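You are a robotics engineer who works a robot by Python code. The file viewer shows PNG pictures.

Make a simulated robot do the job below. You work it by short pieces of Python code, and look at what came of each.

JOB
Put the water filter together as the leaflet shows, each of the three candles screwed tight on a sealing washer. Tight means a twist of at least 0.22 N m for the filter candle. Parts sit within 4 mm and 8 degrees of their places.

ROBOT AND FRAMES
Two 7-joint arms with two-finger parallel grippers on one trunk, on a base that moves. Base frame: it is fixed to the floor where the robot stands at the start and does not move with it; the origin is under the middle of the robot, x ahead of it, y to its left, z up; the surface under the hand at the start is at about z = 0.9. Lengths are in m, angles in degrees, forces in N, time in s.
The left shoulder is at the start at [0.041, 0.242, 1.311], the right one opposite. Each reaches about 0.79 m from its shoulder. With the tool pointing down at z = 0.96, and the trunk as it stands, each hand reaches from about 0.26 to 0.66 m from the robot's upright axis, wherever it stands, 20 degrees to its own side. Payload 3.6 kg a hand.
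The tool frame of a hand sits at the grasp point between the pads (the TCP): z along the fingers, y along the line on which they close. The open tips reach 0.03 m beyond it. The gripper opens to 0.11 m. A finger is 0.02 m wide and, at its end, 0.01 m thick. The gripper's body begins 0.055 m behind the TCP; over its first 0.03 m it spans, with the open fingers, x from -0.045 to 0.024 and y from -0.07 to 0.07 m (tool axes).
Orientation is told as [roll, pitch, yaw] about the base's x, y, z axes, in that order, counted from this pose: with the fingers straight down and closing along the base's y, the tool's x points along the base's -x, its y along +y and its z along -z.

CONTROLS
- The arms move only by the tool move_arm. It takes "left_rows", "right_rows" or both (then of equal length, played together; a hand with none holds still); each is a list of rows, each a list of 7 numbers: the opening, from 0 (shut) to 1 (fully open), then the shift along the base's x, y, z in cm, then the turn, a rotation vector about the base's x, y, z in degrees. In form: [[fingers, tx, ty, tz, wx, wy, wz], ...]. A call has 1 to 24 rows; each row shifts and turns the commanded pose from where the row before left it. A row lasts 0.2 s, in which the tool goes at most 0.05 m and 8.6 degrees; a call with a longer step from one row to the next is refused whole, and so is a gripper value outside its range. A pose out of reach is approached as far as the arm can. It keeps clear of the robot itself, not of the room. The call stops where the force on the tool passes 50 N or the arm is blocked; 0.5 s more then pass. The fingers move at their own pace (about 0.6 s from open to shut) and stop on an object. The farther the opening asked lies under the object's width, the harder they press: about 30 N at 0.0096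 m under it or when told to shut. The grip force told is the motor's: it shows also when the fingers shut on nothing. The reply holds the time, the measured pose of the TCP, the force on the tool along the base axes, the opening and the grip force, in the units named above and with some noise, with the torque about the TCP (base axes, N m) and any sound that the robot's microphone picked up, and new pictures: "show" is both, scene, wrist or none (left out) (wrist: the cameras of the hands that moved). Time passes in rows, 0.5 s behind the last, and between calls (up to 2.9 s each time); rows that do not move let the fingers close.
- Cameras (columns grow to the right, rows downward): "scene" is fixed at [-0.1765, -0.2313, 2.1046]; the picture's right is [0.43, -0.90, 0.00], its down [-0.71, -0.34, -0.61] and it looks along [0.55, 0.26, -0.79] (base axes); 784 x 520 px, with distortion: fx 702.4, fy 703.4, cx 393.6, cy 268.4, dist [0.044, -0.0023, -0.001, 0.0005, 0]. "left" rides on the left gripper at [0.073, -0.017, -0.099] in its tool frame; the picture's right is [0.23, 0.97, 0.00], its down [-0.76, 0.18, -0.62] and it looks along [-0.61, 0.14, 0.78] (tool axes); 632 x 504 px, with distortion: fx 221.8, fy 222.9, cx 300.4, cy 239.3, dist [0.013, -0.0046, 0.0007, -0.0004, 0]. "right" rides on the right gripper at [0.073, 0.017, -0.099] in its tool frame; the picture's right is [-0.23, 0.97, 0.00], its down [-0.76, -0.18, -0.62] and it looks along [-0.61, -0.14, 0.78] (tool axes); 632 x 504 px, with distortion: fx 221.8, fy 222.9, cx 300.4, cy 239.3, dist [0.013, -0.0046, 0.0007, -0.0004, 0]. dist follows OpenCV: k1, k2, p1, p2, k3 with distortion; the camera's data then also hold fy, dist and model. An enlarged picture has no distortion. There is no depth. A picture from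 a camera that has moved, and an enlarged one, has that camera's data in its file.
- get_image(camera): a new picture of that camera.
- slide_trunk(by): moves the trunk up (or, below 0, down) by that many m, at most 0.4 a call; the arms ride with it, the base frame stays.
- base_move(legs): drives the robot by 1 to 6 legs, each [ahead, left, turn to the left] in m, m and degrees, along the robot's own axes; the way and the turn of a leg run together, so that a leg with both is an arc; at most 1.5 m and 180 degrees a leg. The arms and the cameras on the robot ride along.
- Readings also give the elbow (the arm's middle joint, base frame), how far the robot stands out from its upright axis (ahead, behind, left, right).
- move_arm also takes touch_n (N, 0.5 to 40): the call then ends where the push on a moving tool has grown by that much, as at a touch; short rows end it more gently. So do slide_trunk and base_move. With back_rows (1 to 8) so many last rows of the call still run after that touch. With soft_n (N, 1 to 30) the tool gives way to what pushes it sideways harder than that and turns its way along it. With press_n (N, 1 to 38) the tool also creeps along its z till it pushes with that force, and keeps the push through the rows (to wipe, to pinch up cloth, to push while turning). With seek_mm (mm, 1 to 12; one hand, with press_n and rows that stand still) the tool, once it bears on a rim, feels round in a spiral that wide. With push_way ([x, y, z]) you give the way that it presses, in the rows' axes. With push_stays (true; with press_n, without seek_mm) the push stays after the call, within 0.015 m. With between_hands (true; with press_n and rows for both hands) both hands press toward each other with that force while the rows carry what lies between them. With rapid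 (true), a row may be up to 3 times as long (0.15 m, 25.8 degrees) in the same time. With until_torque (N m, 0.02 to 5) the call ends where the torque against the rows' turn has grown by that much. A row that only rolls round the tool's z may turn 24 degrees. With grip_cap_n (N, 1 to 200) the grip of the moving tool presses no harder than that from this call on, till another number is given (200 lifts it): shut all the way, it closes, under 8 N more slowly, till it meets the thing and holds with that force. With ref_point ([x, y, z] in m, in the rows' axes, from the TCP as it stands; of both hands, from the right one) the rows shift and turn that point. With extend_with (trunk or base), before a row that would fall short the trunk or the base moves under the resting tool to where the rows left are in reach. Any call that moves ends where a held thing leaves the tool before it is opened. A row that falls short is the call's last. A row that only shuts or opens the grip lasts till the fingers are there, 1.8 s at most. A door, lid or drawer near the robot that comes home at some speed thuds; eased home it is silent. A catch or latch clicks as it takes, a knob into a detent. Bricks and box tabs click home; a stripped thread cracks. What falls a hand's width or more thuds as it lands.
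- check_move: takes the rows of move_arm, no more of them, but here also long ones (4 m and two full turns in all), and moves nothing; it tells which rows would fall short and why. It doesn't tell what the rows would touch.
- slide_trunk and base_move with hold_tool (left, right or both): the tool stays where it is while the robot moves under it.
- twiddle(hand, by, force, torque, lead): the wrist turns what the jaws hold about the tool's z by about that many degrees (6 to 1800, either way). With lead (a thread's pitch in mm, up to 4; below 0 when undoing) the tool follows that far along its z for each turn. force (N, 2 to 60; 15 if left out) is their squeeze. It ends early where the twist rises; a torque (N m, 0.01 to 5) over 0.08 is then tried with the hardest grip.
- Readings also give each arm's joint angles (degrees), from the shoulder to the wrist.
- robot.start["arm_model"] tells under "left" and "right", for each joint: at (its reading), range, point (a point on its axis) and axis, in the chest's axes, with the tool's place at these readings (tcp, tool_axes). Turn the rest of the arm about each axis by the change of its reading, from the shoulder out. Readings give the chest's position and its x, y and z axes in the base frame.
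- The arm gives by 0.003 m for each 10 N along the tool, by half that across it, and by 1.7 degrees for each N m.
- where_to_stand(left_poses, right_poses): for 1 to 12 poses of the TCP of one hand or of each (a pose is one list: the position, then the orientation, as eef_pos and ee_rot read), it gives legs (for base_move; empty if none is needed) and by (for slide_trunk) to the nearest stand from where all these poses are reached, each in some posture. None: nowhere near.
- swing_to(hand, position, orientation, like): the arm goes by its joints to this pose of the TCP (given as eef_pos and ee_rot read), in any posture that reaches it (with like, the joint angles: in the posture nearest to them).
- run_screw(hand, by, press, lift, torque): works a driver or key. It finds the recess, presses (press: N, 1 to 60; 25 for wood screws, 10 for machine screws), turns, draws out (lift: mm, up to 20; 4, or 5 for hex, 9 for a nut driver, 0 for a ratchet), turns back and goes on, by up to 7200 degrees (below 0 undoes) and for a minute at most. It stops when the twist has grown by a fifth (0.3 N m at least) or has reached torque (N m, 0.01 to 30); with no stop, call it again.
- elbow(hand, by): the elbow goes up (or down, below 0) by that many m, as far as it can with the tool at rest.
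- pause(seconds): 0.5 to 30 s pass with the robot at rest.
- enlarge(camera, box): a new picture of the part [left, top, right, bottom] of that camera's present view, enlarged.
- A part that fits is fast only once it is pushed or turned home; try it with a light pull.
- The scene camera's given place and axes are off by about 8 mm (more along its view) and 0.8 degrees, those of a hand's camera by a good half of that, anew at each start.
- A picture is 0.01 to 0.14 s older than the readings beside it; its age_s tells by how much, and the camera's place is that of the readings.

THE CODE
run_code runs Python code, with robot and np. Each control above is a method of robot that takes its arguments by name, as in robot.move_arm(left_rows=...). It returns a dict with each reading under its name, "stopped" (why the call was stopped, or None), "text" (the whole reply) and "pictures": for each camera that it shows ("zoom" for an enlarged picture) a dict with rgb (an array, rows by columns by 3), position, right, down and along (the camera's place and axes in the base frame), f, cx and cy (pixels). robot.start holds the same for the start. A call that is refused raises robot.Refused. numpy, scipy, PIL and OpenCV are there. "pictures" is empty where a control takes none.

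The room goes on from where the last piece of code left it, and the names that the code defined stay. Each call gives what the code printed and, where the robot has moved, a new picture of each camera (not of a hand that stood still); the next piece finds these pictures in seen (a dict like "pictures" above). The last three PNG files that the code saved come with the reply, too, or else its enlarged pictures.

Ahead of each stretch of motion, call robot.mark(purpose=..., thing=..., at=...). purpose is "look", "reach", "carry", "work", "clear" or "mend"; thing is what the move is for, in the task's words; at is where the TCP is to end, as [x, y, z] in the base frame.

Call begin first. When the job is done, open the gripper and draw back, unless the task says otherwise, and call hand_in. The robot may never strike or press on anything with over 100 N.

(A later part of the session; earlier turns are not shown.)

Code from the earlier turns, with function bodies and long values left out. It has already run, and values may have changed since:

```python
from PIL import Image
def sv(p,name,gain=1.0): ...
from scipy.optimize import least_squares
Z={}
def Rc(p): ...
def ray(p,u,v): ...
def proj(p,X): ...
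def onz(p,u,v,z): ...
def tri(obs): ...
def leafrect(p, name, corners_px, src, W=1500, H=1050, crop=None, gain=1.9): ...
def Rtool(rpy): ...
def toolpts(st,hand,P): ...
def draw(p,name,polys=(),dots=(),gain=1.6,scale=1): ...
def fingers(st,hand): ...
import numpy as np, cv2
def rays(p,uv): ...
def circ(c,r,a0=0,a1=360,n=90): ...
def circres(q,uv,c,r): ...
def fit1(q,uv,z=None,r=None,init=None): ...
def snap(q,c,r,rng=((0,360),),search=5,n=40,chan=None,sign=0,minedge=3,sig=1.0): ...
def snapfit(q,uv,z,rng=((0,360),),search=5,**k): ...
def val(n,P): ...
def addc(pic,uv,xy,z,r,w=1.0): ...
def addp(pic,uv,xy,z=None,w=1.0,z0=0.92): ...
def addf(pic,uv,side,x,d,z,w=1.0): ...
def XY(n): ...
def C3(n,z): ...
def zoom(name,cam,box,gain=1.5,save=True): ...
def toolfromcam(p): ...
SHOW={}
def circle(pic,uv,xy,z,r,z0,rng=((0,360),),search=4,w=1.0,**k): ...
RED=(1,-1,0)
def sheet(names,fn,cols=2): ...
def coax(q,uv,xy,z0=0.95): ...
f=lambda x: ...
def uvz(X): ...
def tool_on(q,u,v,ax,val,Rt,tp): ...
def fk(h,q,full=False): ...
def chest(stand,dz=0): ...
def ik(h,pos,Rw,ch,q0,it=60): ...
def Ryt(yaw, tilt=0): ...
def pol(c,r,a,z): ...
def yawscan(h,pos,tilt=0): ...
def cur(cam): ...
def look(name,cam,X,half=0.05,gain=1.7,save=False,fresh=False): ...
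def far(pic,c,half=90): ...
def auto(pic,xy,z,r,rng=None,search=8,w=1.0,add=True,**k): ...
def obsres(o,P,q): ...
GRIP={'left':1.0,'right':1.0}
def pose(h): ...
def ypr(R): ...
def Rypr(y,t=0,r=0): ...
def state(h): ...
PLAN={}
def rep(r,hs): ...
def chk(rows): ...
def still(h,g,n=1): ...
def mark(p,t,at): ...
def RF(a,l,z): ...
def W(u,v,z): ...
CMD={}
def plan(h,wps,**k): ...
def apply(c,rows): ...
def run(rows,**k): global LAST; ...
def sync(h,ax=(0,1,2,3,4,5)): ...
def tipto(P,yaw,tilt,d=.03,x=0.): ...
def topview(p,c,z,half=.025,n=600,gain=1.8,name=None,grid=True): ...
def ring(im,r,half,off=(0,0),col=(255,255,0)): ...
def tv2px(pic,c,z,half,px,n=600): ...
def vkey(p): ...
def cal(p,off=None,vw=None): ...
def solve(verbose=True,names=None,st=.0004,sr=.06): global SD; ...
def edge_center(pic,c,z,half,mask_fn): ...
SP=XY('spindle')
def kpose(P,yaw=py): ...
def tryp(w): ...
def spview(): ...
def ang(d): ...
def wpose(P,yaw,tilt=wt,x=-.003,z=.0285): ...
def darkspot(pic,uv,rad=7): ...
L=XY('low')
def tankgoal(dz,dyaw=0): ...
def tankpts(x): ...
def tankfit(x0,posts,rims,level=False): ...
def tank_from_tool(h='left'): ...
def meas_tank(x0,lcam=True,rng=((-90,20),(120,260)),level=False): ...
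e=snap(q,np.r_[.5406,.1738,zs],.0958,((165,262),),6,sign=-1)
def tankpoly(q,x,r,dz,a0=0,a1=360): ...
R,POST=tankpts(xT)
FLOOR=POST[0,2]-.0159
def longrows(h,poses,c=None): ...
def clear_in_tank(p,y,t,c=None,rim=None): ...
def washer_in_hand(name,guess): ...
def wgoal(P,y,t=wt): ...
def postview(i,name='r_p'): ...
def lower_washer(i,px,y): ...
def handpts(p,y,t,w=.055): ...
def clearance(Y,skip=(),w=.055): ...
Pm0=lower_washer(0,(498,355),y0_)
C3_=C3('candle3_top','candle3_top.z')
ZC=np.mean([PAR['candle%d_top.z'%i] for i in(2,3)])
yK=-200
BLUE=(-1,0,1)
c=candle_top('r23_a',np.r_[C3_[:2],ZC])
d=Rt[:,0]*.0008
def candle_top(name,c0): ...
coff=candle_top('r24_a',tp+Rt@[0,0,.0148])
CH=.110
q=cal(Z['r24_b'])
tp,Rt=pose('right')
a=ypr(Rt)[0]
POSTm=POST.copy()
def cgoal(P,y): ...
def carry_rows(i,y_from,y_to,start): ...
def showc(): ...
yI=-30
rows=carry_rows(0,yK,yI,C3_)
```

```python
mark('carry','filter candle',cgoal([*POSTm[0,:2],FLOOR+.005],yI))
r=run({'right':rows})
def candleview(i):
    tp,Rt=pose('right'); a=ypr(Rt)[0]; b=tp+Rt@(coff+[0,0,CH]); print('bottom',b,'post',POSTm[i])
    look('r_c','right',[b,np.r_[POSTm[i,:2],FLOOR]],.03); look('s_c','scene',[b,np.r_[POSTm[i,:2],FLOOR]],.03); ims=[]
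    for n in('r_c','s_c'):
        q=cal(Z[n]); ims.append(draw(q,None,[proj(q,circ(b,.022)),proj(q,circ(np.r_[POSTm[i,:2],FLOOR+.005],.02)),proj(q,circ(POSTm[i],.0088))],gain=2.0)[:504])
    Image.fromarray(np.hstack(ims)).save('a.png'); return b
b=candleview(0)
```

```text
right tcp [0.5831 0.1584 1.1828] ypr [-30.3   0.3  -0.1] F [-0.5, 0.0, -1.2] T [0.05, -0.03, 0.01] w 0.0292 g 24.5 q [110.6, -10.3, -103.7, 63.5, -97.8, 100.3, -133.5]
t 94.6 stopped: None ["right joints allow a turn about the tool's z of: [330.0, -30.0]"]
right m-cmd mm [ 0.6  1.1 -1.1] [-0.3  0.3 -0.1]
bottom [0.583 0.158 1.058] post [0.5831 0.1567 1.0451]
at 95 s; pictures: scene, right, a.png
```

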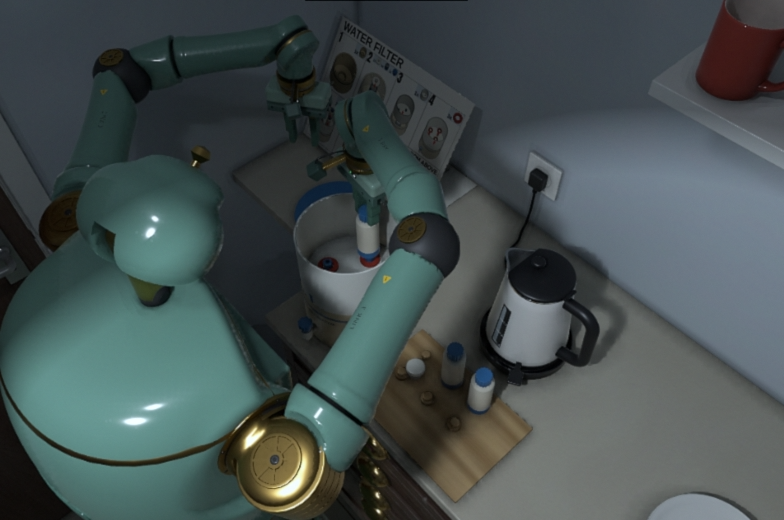

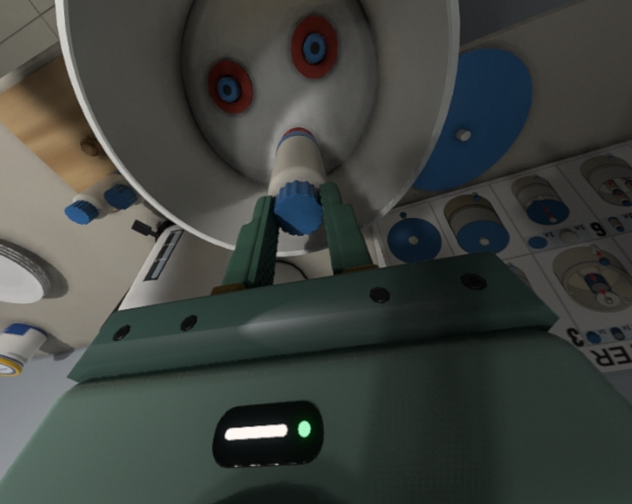

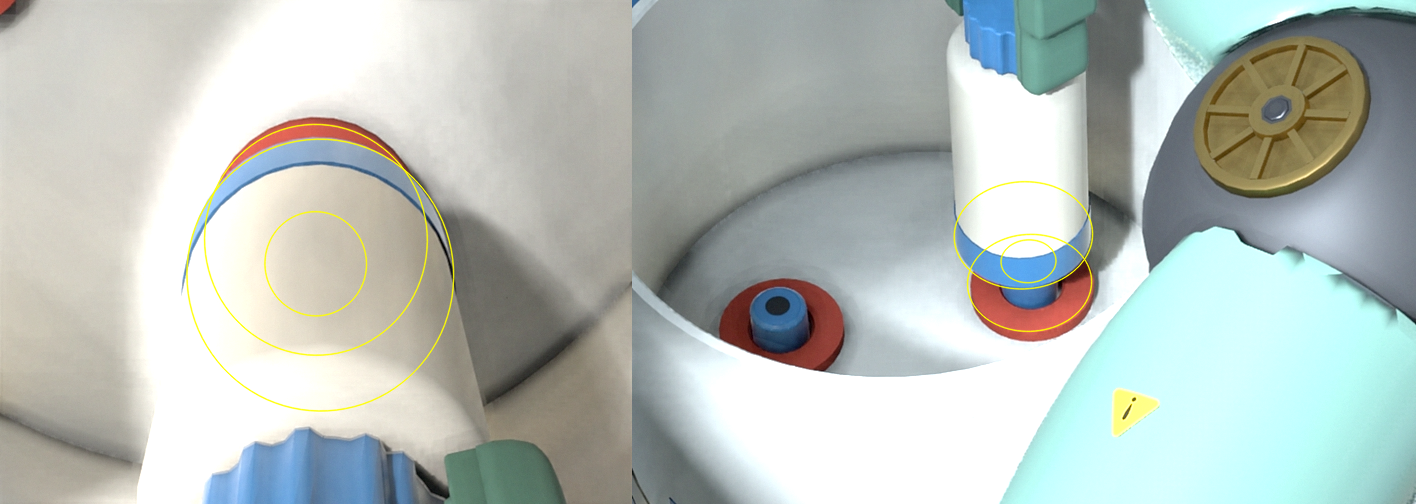

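```python
def viewshift(ids):
    ds=[]
    for j in ids:
        look('r_pp','right',[POST[j]],.02); q=cal(Z['r_pp']); uv=darkspot('r_pp',proj(q,POST[j])[0],40); X=onz(q,*uv,POST[j,2]); ds.append(X-POST[j]); print(j,X,X-POST[j])
    return np.mean(ds,0)
dv=viewshift((1,2))
look('s_pp','scene',[POST[1]],.02); q=cal(Z['s_pp']); print('scene p1',onz(q,*darkspot('s_pp',proj(q,POST[1])[0],16),POST[1,2])-POST[1])
d=(POST[0]+dv-b)[:2]; print(d)
g=GRIP['right']
rows=[[g,d[0]*100,d[1]*100,-.7,0,0,0]]+[[g,0,0,-.25,0,0,0]]*8
r=run({'right':rows},touch_n=3)
b=candleview(0)
```

```text
1 [0.5343 0.2228 1.0451] [-0.0002  0.0003  0.    ]
2 [0.5018 0.1483 1.0451] [-0.0004  0.0006  0.    ]
scene p1 [-0.0001 -0.0005  0.    ]
[-0.0002 -0.0004]
right tcp [0.5822 0.1572 1.163 ] ypr [-30.4   0.2   0.1] F [0.3, 0.0, -0.7] T [0.02, -0.13, 0.01] w 0.0292 g 24.3 q [108.5, -10.0, -104.4, 64.5, -98.6, 97.9, -131.6]
t 96.8 stopped: stopped in row 8 (right hand): the force on the tool changed by as much as was asked; the commanded pose now lies on the row's line, as far along as the tool got ["right joints allow a turn about the tool's z of: [310.0, -40.0]", "stopped in row 8 (right hand): the force on the tool changed by as much as was asked; the commanded pose now lies on the row's line, as far along as the tool got"]
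right m-cmd mm [-0.1  0.3  0. ] [-0.4  0.2  0.1]
bottom [0.5826 0.1572 1.0382] post [0.5831 0.1567 1.0451]
at 97 s; pictures: scene, right, a.png
```

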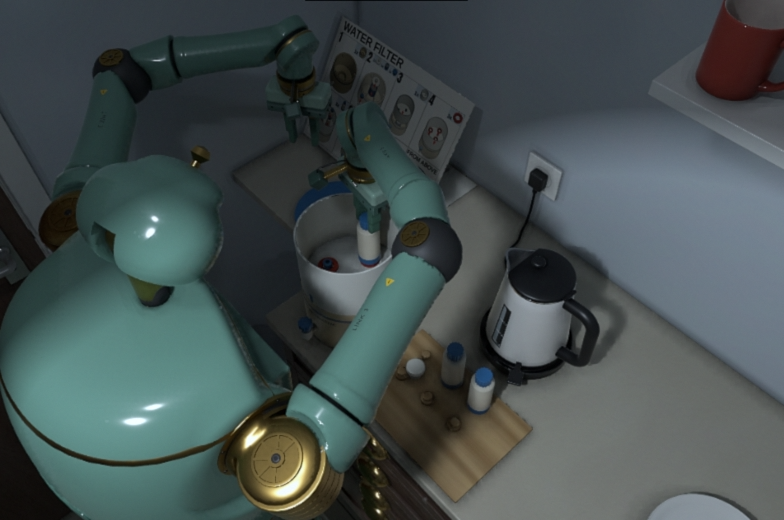

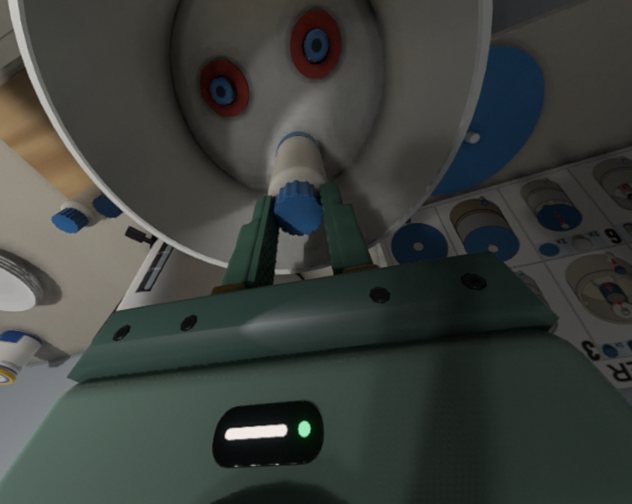

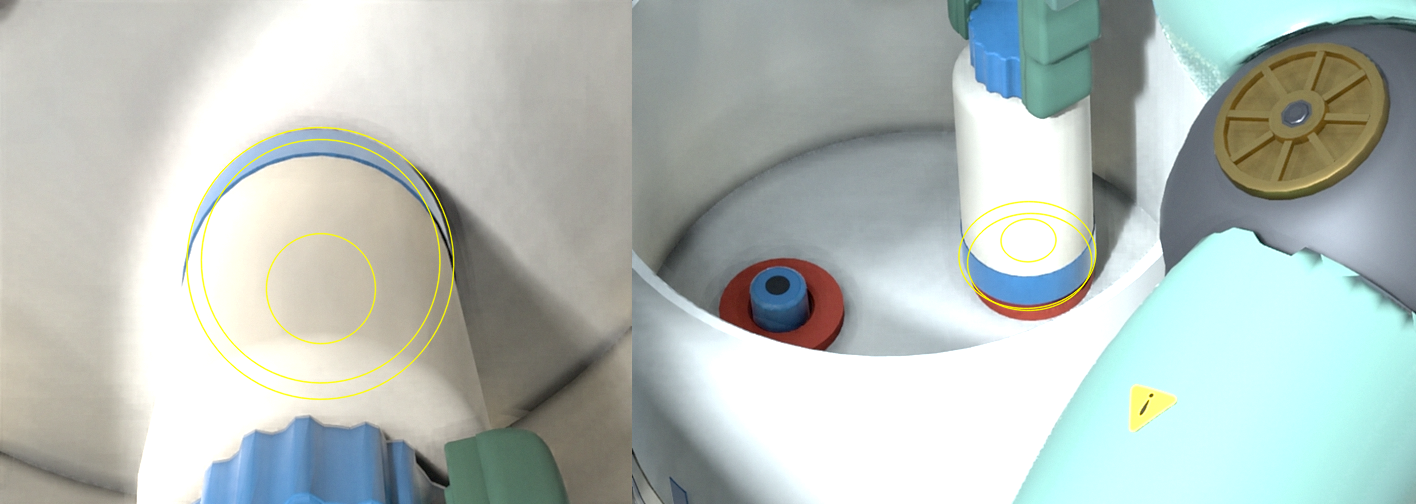

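```python
def turn(deg,step,g=None,press=4,ut=.15,ref=True,tail=0,**k):
    g=GRIP['right'] if g is None else g; n=int(np.ceil(abs(deg)/step)); R=Rypr(*CMD['right'][3:]); ax=R[:,2]
    rows=[[g,0,0,0]+[float(x) for x in ax*deg/n]]*n+still('right',g,tail)
    kw=dict(k)
    if press: kw['press_n']=press
    if ut: kw['until_torque']=ut
    rp=R@np.r_[coff[:2],0]
    if ref: kw['ref_point']=[float(x) for x in rp]
    c0=CMD['right'].copy(); r=run({'right':rows},**kw)
    if ref: CMD['right'][:2]=(c0[:3]+rp-Rypr(*CMD['right'][3:])@np.r_[coff[:2],0])[:2]
    sync('right',(2,)); return r
mark('work','filter candle',[*POSTm[0,:2],1.158])
try:
    r=turn(290,20)
except robot.Refused as ex: print('refused',ex)
b=candleview(0)
```

```text
right tcp [0.5829 0.1551 1.1622] ypr [-320.3    0.2    0.1] F [1.8, -0.9, 1.1] T [0.1, 0.04, -0.02] w 0.0292 g 24.6 q [100.9, -9.0, -93.3, 64.3, -116.2, 108.7, 155.2]
t 100.3 stopped: None ["right joints allow a turn about the tool's z of: [20.0, -330.0]"]
right m-cmd mm [ 0.6 -1.8 -0.9] [-0.3  0.2  0.1]
bottom [0.5832 0.1554 1.0374] post [0.5831 0.1567 1.0451]
at 100 s; pictures: scene, right, a.png
```

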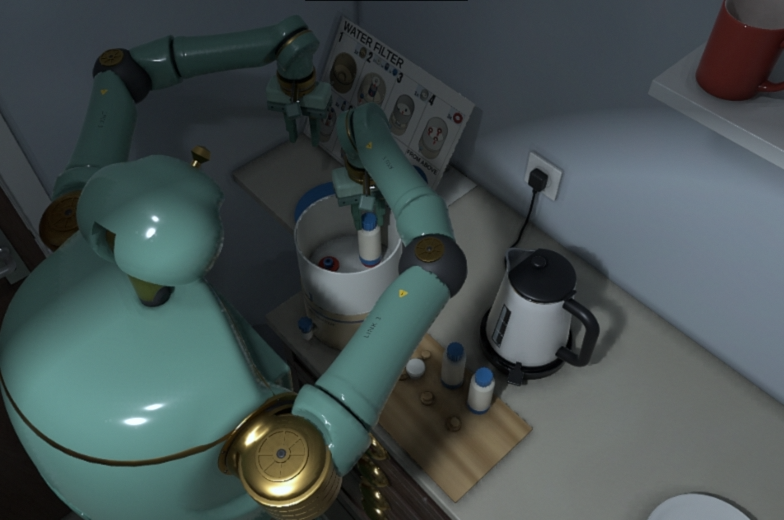

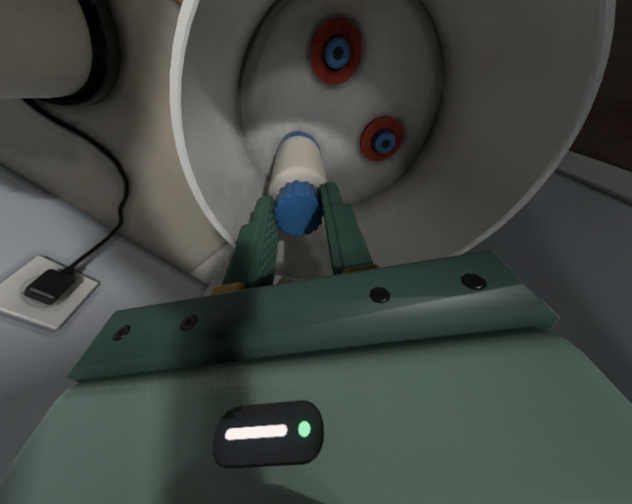

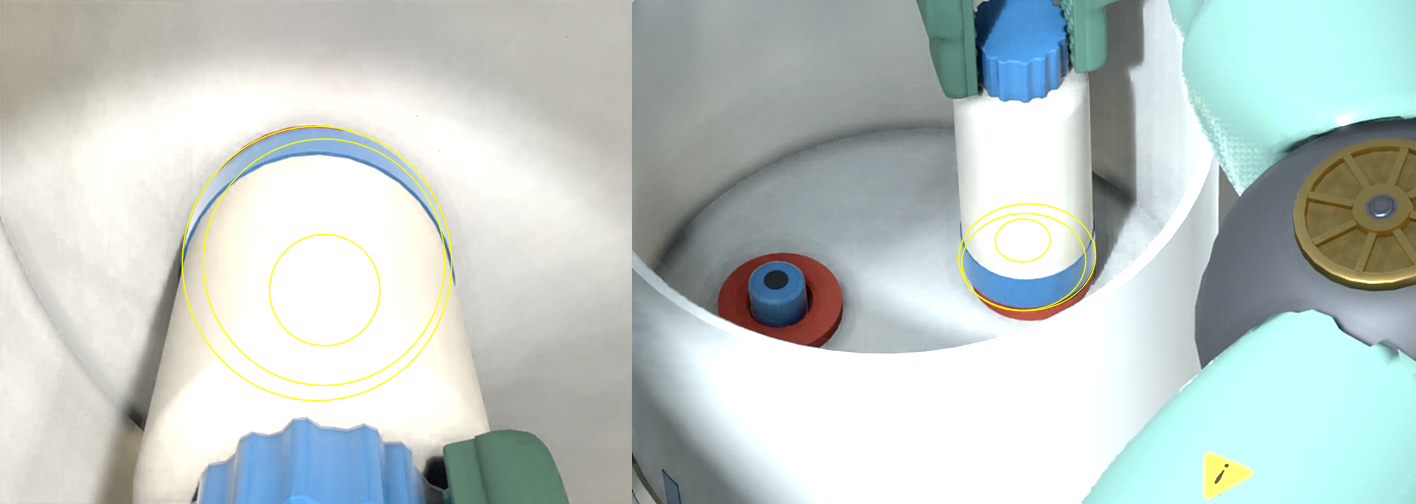

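```python
def regrip(deg,shift=(0,0,0),g=.19):
    R=Rypr(*CMD['right'][3:]); ax=R[:,2]; n=int(np.ceil(deg/23.5))
    rows=[[.38]+[float(x)*100 for x in shift]+[0,0,0]] if np.any(shift) else []
    rows=still('right',.38,1)+rows+[[.38,0,0,0]+[float(x) for x in -ax*deg/n]]*n+still('right',.38,1)+still('right',g,1)
    return run({'right':rows})
def gap_scene(i,name='s_g'):
    look(name,'scene',[np.r_[POSTm[i,:2],FLOOR+.01]],.03); return Z[name]
R=Rypr(*CMD['right'][3:]); sh=R@np.r_[coff[:2],0]+np.array([.0003,-.0002,0]); sh[2]=0; print(sh)
r=regrip(300,sh)
tp,Rt=pose('right'); coff=candle_top('r24_a',tp+Rt@[0,0,.0148])
```

```text
[0.001  0.0002 0.    ]
right tcp [0.5841 0.1577 1.1613] ypr [-20.   -0.    0.1] F [0.2, -1.0, 1.3] T [0.08, 0.04, 0.04] w 0.0292 g 24.7 q [110.1, -10.7, -107.5, 64.3, -94.6, 95.2, -141.8]
t 104.5 stopped: None ["right joints allow a turn about the tool's z of: [320.0, -30.0]"]
right m-cmd mm [ 0.8  1.5 -0.9] [-0.  -0.   0.1]
candle top [0.5853 0.1575 1.1465] in tool [-0.0012  0.0002  0.0148]
at 105 s; pictures: scene, right, a.png
```

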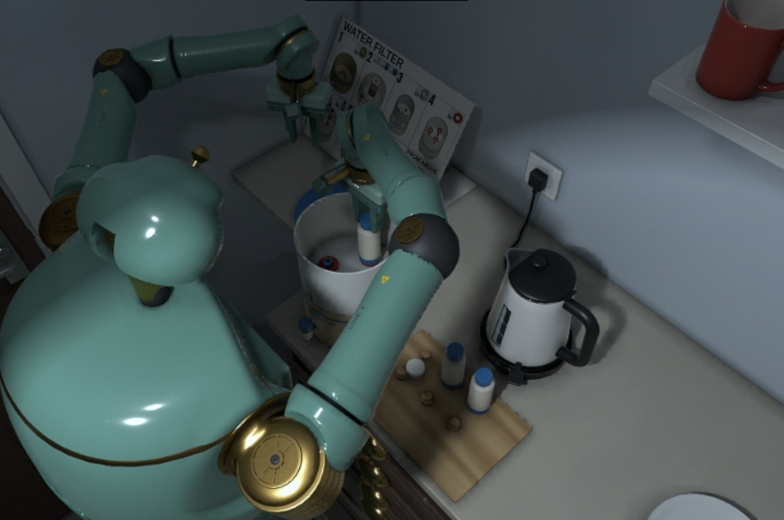

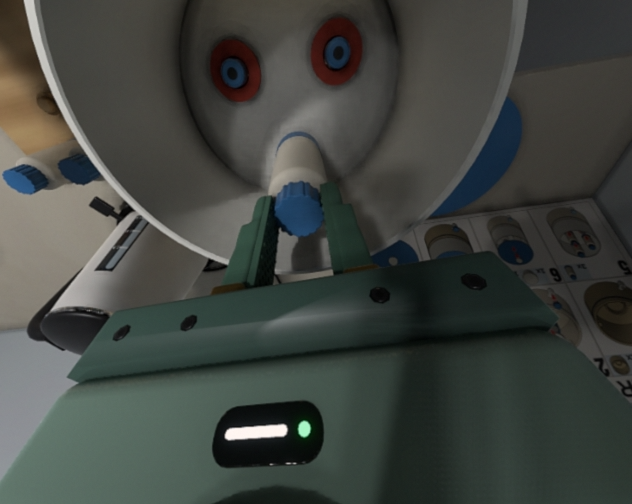

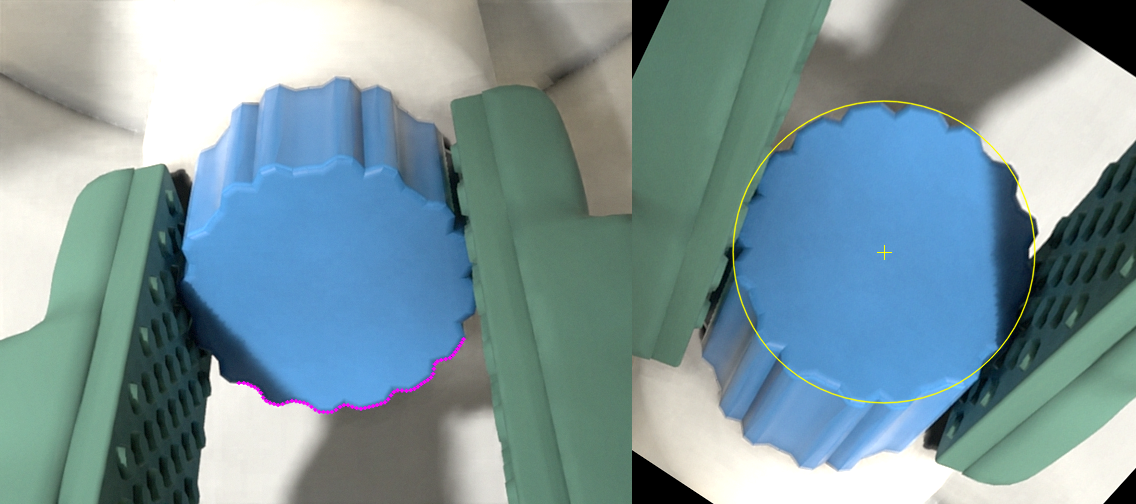

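```python
def turn(steps,g=None,press=4,ut=.15,tail=0,xo=-.0004,**k):
    g=GRIP['right'] if g is None else g; R=Rypr(*CMD['right'][3:]); ax=R[:,2]
    rows=[[g,0,0,0]+[float(x) for x in ax*s] for s in steps]+still('right',g,tail)
    kw=dict(k)
    if press: kw['press_n']=press
    if ut: kw['until_torque']=ut
    o=np.array([xo,0,0]); rp=R@o
    if xo: kw['ref_point']=[float(x) for x in rp]
    c0=CMD['right'].copy(); r=run({'right':rows},**kw)
    CMD['right'][:2]=(c0[:3]+rp-Rypr(*CMD['right'][3:])@o)[:2]
    if press: sync('right',(2,))
    return r
g0=gap_scene(0,'s_g0')
r=turn([20]*10+[8]*13)
g1=gap_scene(0,'s_g1'); sheet(['s_g0','s_g1'],'a.png')
```

```text
right tcp [0.5837 0.1567 1.1584] ypr [-324.3    0.1   -0.1] F [-1.4, 0.1, 4.7] T [-0.04, 0.01, 0.02] w 0.0292 g 24.1 q [105.3, -9.6, -100.6, 64.2, -105.2, 101.3, 161.6]
t 109.6 stopped: None ["right joints allow a turn about the tool's z of: [10.0, -330.0]"]
right m-cmd mm [ 0.5  0.5 -3.7] [-0.3  0.1 -0.1]
at 110 s; pictures: scene, right, a.png
```

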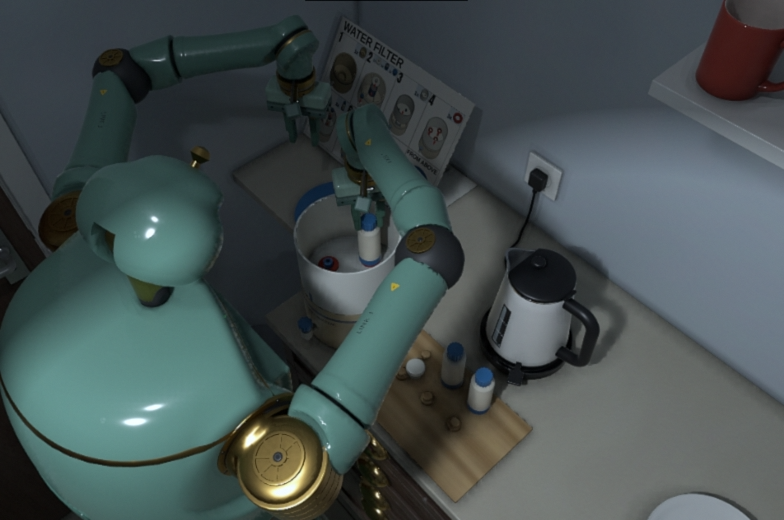

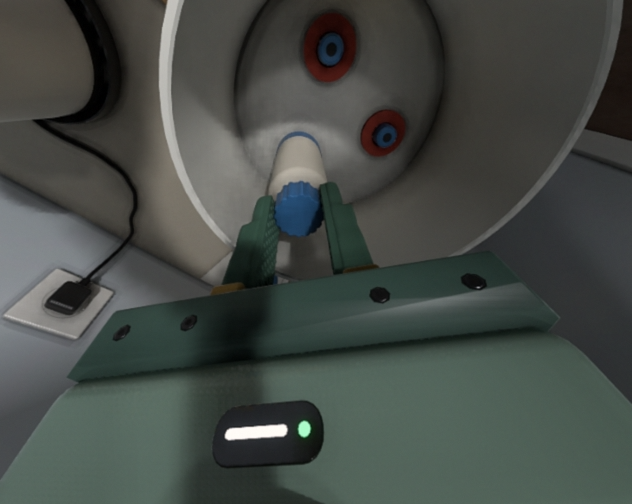

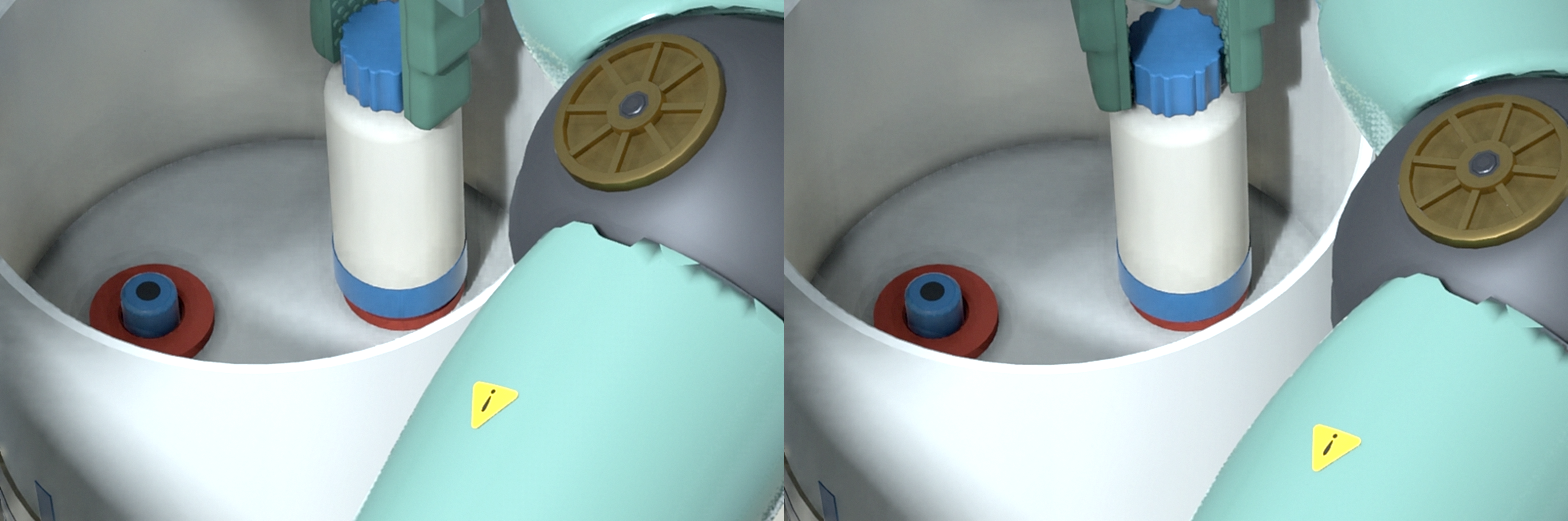

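```python
def ringz(pic,xy,z0,R=.022,dzb=None):
    q=cal(Z[pic]); a=ang(np.array(q['position'])[:2]-xy); out=[]
    for z,sg in((z0+.0105,1),(z0,-1)):
        e=snap(q,np.r_[xy,z],R,((a-50,a+50),),7,30,chan=BLUE,sign=sg)
        s=least_squares(lambda x: circres(q,e,[xy[0],xy[1],x[0]],R),[z],x_scale=.001,loss='soft_l1'); out.append(s.x[0])
    return np.round(out,4)
print('standing',ringz('s22_c',XY('candle1_top'),.9075))
# upper tank's shift from the free post
q=cal(Z['s_g1']); p1=onz(q,*darkspot('s_g1',proj(q,POST[1])[0],16),POST[1,2]); print('p1 shift',p1-POST[1])
dv=viewshift((1,2)); 
for n in('s_g0','s_g1'): print(n,ringz(n,POSTm[0,:2]+[.0008,0],1.037))
q=cal(Z['s_g1']); a=ang(np.array(q['position'])[:2]-POSTm[0,:2])
e=snap(q,np.r_[POSTm[0,:2],FLOOR],.02,((a-45,a+45),),7,30,chan=RED,sign=-1); print('washer bottom',fit1(q,e,z=FLOOR), least_squares(lambda x: circres(q,e,[POSTm[0,0]+.0008,POSTm[0,1],x[0]],.02),[FLOOR],x_scale=.001).x)
```

```text
standing [0.9231 0.9081]
p1 shift [ 0.0022 -0.0004  0.    ]
1 [0.5368 0.2228 1.0451] [0.0024 0.0004 0.    ]
2 [0.5025 0.1488 1.0451] [0.0002 0.0011 0.    ]
Traceback (most recent call last):
  File "code77", line 12, in <module>
    for n in('s_g0','s_g1'): print(n,ringz(n,POSTm[0,:2]+[.0008,0],1.037))
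                                     ~~~~~^^^^^^^^^^^^^^^^^^^^^^^^^^^^^^^
  File "code77", line 6, in ringz
    s=least_squares(lambda x: circres(q,e,[xy[0],xy[1],x[0]],R),[z],x_scale=.001,loss='soft_l1'); out.append(s.x[0])
  File "code77", line 6, in <lambda>
    s=least_squares(lambda x: circres(q,e,[xy[0],xy[1],x[0]],R),[z],x_scale=.001,loss='soft_l1'); out.append(s.x[0])
                              ~~~~~~~^^^^^^^^^^^^^^^^^^^^^^^^^^
ValueError: operands could not be broadcast together with shapes (1,0) (2,)
at 110 s; pictures: 436_zoom.png, 437_zoom.png
```

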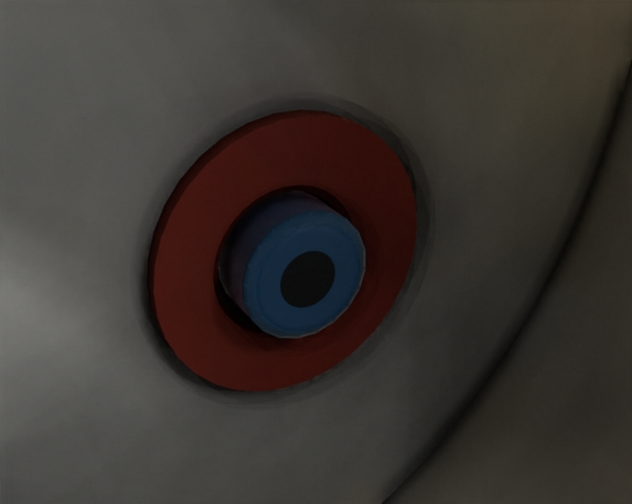

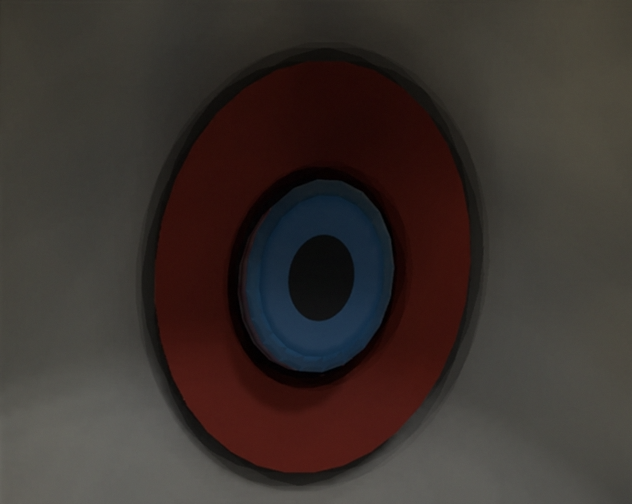

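```python
def ringz(pic,xy,z0,R=.022):
    q=cal(Z[pic]); a=ang(np.array(q['position'])[:2]-xy); out=[]
    for z,sg in((z0+.015,1),(z0,-1)):
        e=snap(q,np.r_[xy,z],R,((a-50,a+50),),9,30,chan=BLUE,sign=sg)
        if len(e)<5: out.append(np.nan); continue
        s=least_squares(lambda x: circres(q,e,[xy[0],xy[1],x[0]],R),[z],x_scale=.001,loss='soft_l1'); out.append(s.x[0])
    return np.round(out,4)
xy=POST[0,:2]+[.0004,-.0015]
for n in('s_g0','s_g1'): print(n,ringz(n,xy,1.037))
q=cal(Z['s_g1']); a=ang(np.array(q['position'])[:2]-xy)
e=snap(q,np.r_[xy,FLOOR],.02,((a-45,a+45),),7,30,chan=RED,sign=-1); print('washer bottom',least_squares(lambda x: circres(q,e,[xy[0],xy[1],x[0]],.02),[FLOOR],x_scale=.001).x)
q=cal(Z['s20']); e=snap(q,np.r_[POST[0,:2],FLOOR+.005],.02,((a+110,a+250),),7,30,chan=RED,sign=-1); c,rr=fit1(q,e,z=FLOOR+.005); print(c,rr)
e=snap(q,np.r_[c[:2],FLOOR],.02,((a-45,a+45),),5,30,chan=RED,sign=-1); print('washer bottom',least_squares(lambda x: circres(q,e,[c[0],c[1],x[0]],rr),[FLOOR],x_scale=.001).x)
```

```text
s_g0 [1.054  1.0392]
s_g1 [1.0519 1.0372]
washer bottom [1.0299]
[0.583  0.1557 1.0342] 0.01984246472030336
washer bottom [1.0294]
at 110 s; pictures: none, as the robot has not moved
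```

```python
CMD['right'][2]=1.1590-.001
r=regrip(326,(0,0,.0005),g=.15)
r=turn([20]*11+[9]*12,ut=.15)
gap_scene(0,'s_g1'); print(ringz('s_g1',xy,1.035))
```

```text
right tcp [0.5845 0.1558 1.1585] ypr [1.9 0.3 0.1] F [-0.3, 0.3, 0.6] T [-0.01, -0.02, 0.03] w 0.029 g 29.5 q [110.7, -11.0, -109.2, 64.2, -92.1, 93.7, -163.6]
t 114.0 stopped: None ["right joints allow a turn about the tool's z of: [340.0, 0.0]"]
right m-cmd mm [ 1.2 -0.  -0. ] [-0.1  0.3  0.1]
right tcp [0.585  0.1562 1.1578] ypr [-326.2    0.3    0.1] F [1.2, -0.1, 3.9] T [-0.02, 0.01, 0.02] w 0.029 g 30.0 q [108.0, -10.4, -105.3, 64.0, -98.2, 97.1, 164.2]
t 119.1 stopped: None ["right joints allow a turn about the tool's z of: [10.0, -330.0]"]
right m-cmd mm [ 1.8  0.4 -0.7] [-0.2  0.3  0.1]
[1.0505 1.0358]
at 119 s; pictures: scene, 446_zoom.png
```

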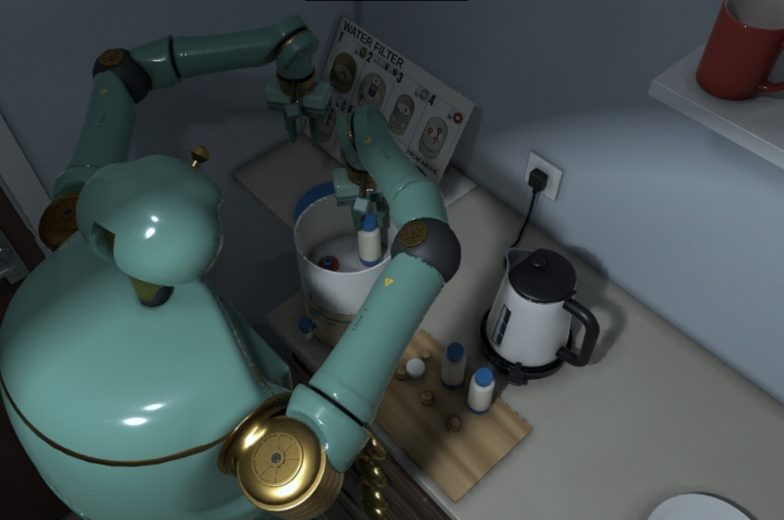

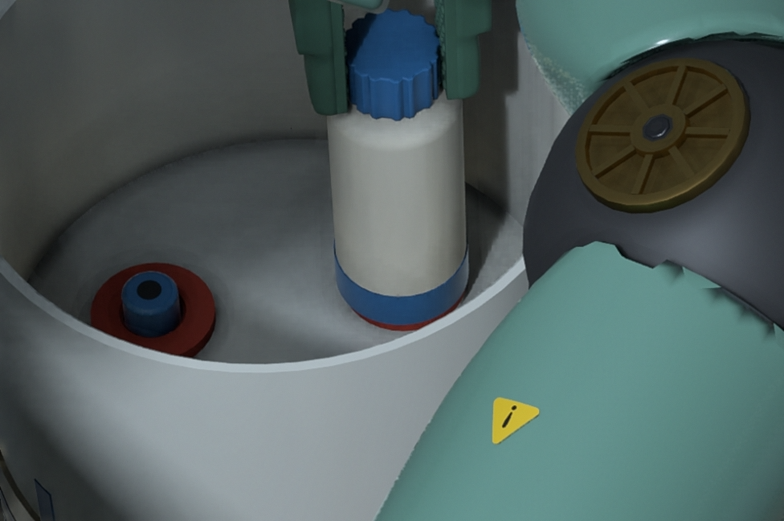

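```python
CMD['right'][2]=1.1570-.001
r=regrip(230,(0,0,.0005),g=.15)
r=turn([7]*24,ut=.15)
gap_scene(0,'s_g1'); print(ringz('s_g1',xy,1.035))
```

```text
right tcp [0.5834 0.1558 1.1565] ypr [-95.9   0.2  -0. ] F [-0.4, -1.5, -1.0] T [-0.04, -0.08, 0.05] w 0.029 g 31.0 q [110.6, -10.7, -109.3, 64.8, -92.2, 93.0, -65.3]
t 122.5 stopped: None ["right joints allow a turn about the tool's z of: [240.0, -100.0]"]
right m-cmd mm [ 0.   0.2 -0. ] [ 0.1  0.2 -0. ]
right tcp [0.5832 0.1549 1.1546] ypr [-243.5    0.3    0.1] F [0.6, -0.3, 0.3] T [0.07, -0.2, -0.1] w 0.0291 g 29.9 q [109.9, -10.6, -108.2, 64.9, -94.2, 94.1, 82.5]
t 127.6 stopped: stopped in row 22 (right hand): the torque grew by the amount asked; the commanded pose is now the measured one ["right joints allow a turn about the tool's z of: [90.0, -250.0]", 'stopped in row 22 (right hand): the torque grew by the amount asked; the commanded pose is now the measured one']
right m-cmd mm [-0.1 -0.7 -1.9] [0.  0.3 0.1]
[1.0487 1.0341]
at 128 s; pictures: scene, right, 457_zoom.png
```

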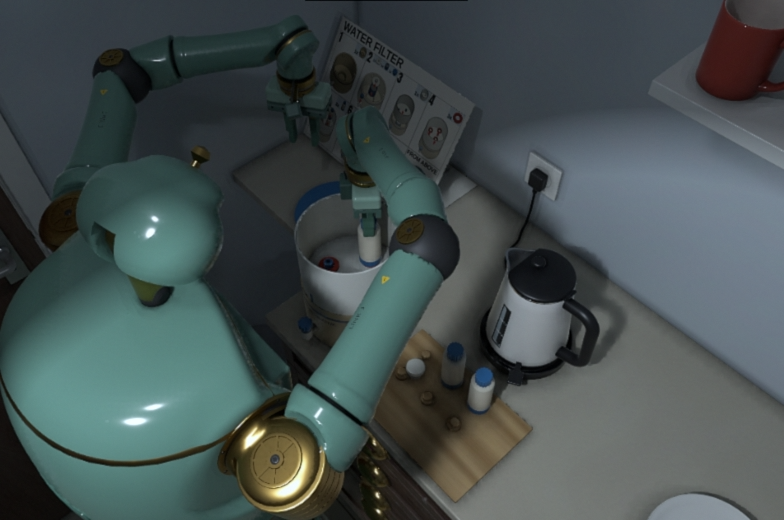

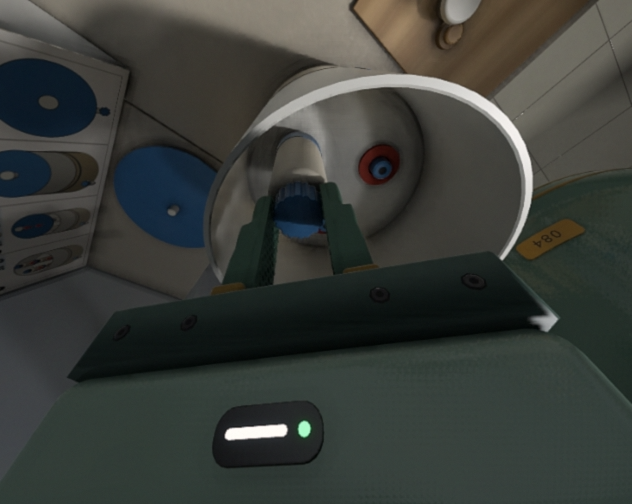

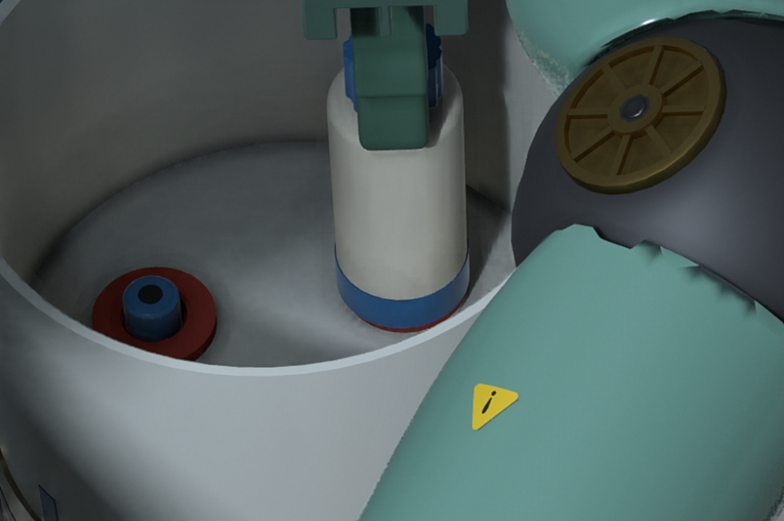

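```python
sync('right',(0,1,3))
r=turn([2]*6,ut=.42,press=0,xo=0,tail=3)
print(r['text'])
gap_scene(0,'s_g1'); q=cal(Z['s_g1']); p1=onz(q,*darkspot('s_g1',proj(q,POST[1])[0],16),POST[1,2]); print('p1 shift',p1-POST[1])
look('s_t','scene',[np.r_[SP,.977]],.03); Image.fromarray(ring(topview(Z['s_t'],SP,.977),.0143,.025)).save('a.png')
```

```text
right tcp [0.5829 0.1551 1.1551] ypr [-254.9    0.2   -0.1] F [-2.0, 1.9, 1.3] T [0.03, 0.0, 0.19] w 0.029 g 30.1 q [109.7, -10.7, -108.1, 64.7, -94.4, 94.3, 93.8]
t 131.0 stopped: None ["right joints allow a turn about the tool's z of: [80.0, -260.0]"]
right m-cmd mm [-0.3  0.3  0.5] [ 0.6  0.2 -0.1]
time_s: 131.0
left_eef_pos: [0.7017, 0.3492, 1.1911]
left_ee_rot: [0.3, 0.1, 11.5]
left_ft_force: [0.6, -0.4, 0.2]
left_mean force: [-0.23, 0.57, 0.15]
left_wrist_torque: [0.0, -0.03, 0.01]
left_width: 0.0329
left_grip_force: 0.1
left_joint angles: [104.4, 54.2, -93.5, 91.6, -123.0, 117.6, -147.5]
left_elbow: [0.5409, 0.5816, 1.3501]
right_eef_pos: [0.5833, 0.1565, 1.1552]
right_ee_rot: [0.0, 0.2, 105.1]
right_ft_force: [-2.0, 1.9, 1.3]
right_mean force: [-2.32, 1.35, 0.96]
right_wrist_torque: [0.03, 0.0, 0.19]
right_width: 0.029
right_grip_force: 30.1
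right_joint angles: [109.7, -10.7, -108.1, 64.7, -94.4, 94.3, 93.8]
right_elbow: [0.3694, -0.0373, 1.3882]
right joints allow a turn about the tool's z of: [80.0, -260.0]
trunk travel left (down, up): [-0.428, 0.335]
robot x, y, heading: [0.1234, 0.2394, -23.2]
stands out: [0.539, 0.294, 0.545, 0.304]
chest position: [0.1437, 0.233, 1.3141]
chest axes: [[0.9174, -0.3939, -0.0574], [0.3945, 0.9189, -0.0003], [0.0529, -0.0224, 0.9984]]
p1 shift [0.0028 0.0002 0.    ]
at 131 s; pictures: scene, right, a.png
```

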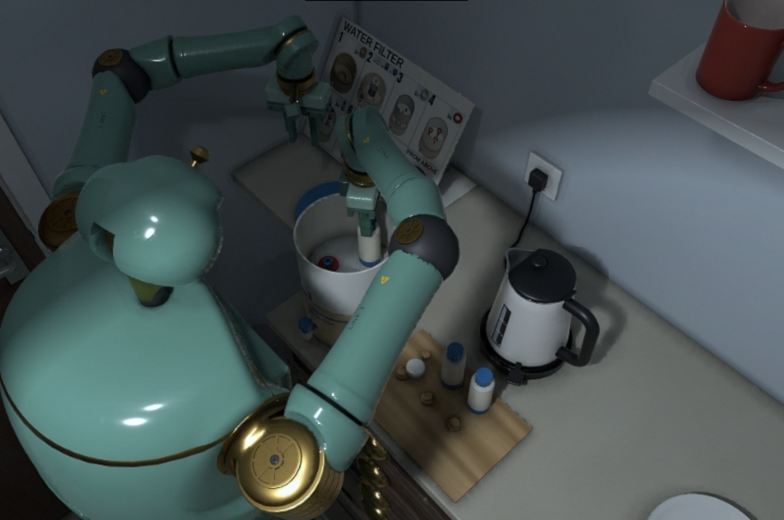

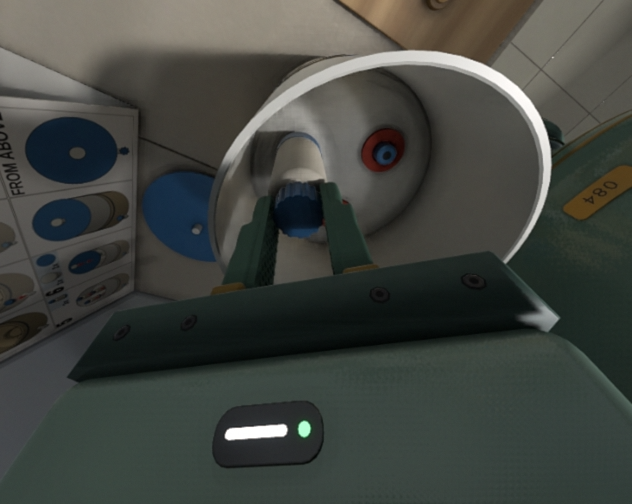

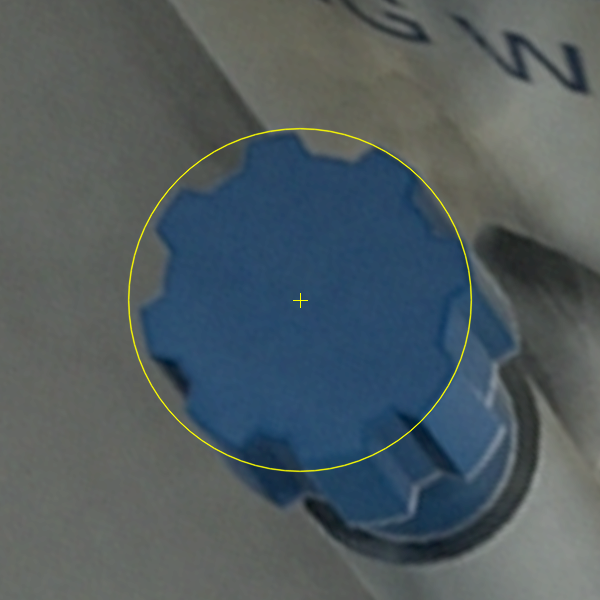

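```python
r=turn([3]*8,ut=.2,press=0,xo=0,tail=2)
gap_scene(0,'s_g1'); q=cal(Z['s_g1']); p1=onz(q,*darkspot('s_g1',proj(q,POST[1])[0],16),POST[1,2]); print('p1 shift',p1-POST[1])
look('s_t','scene',[np.r_[SP,.977]],.03); Image.fromarray(ring(topview(Z['s_t'],SP,.977),.0143,.025)).save('a.png')
```

```text
right tcp [0.5833 0.1559 1.1539] ypr [-257.8    0.3   -0.1] F [0.0, -0.3, 1.3] T [-0.14, 0.14, 0.0] w 0.0289 g 29.9 q [109.7, -10.8, -108.1, 64.6, -94.5, 94.3, 96.8]
t 132.0 stopped: stopped in row 3 (right hand): the torque grew by the amount asked; the commanded pose is now the measured one ["right joints allow a turn about the tool's z of: [70.0, -260.0]", 'stopped in row 3 (right hand): the torque grew by the amount asked; the commanded pose is now the measured one']
right m-cmd mm [ 0.1  1.  -0.7] [ 0.   0.3 -0.1]
p1 shift [ 0.0015 -0.0013  0.    ]
at 132 s; pictures: scene, right, a.png
```

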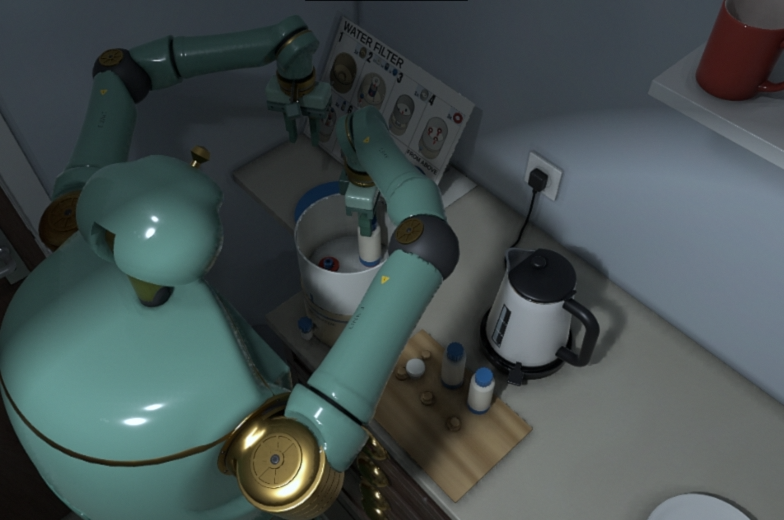

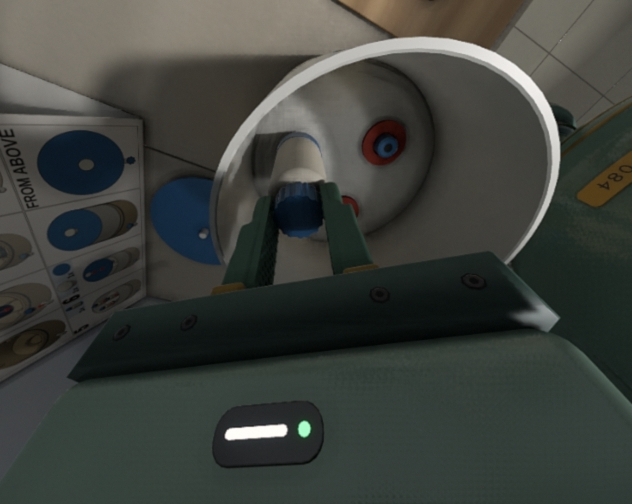

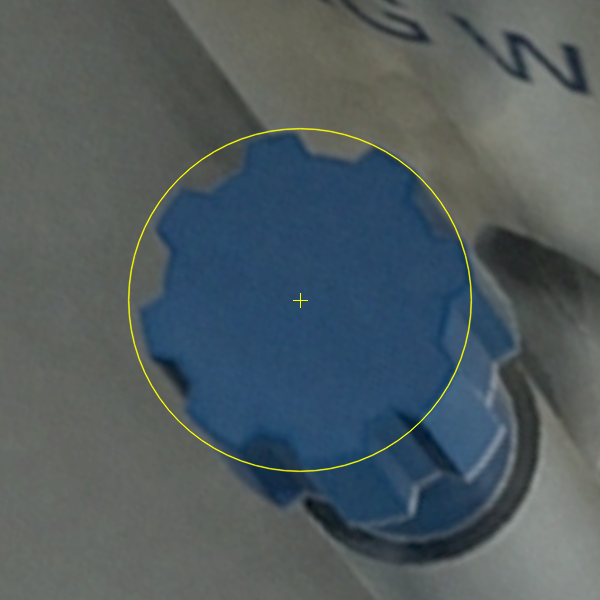

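```python
sync('right',(0,1,2,3))
def knobangle(name):
    tp,Rt=pose('right'); look(name,'right',[tp+Rt@[0,0,.0148]],.028); return Z[name]
knobangle('k0')
r=turn([1]*3,ut=.45,press=0,xo=0,tail=2)
knobangle('k1'); sheet(['k0','k1'],'a.png')
gap_scene(0,'s_g1'); q=cal(Z['s_g1']); p1=onz(q,*darkspot('s_g1',proj(q,POST[1])[0],16),POST[1,2]); print('p1 shift',p1-POST[1])
```

```text
right tcp [0.5818 0.1565 1.1556] ypr [-260.5    0.3   -0. ] F [-0.2, -1.9, 0.6] T [-0.02, -0.01, 0.14] w 0.0289 g 30.0 q [109.7, -10.7, -108.0, 64.8, -94.6, 94.3, 99.6]
t 133.4 stopped: None ["right joints allow a turn about the tool's z of: [70.0, -270.0]"]
right m-cmd mm [-1.5  0.5  1.7] [ 0.4  0.3 -0. ]
p1 shift [0.0027 0.0002 0.    ]
at 133 s; pictures: scene, a.png
```

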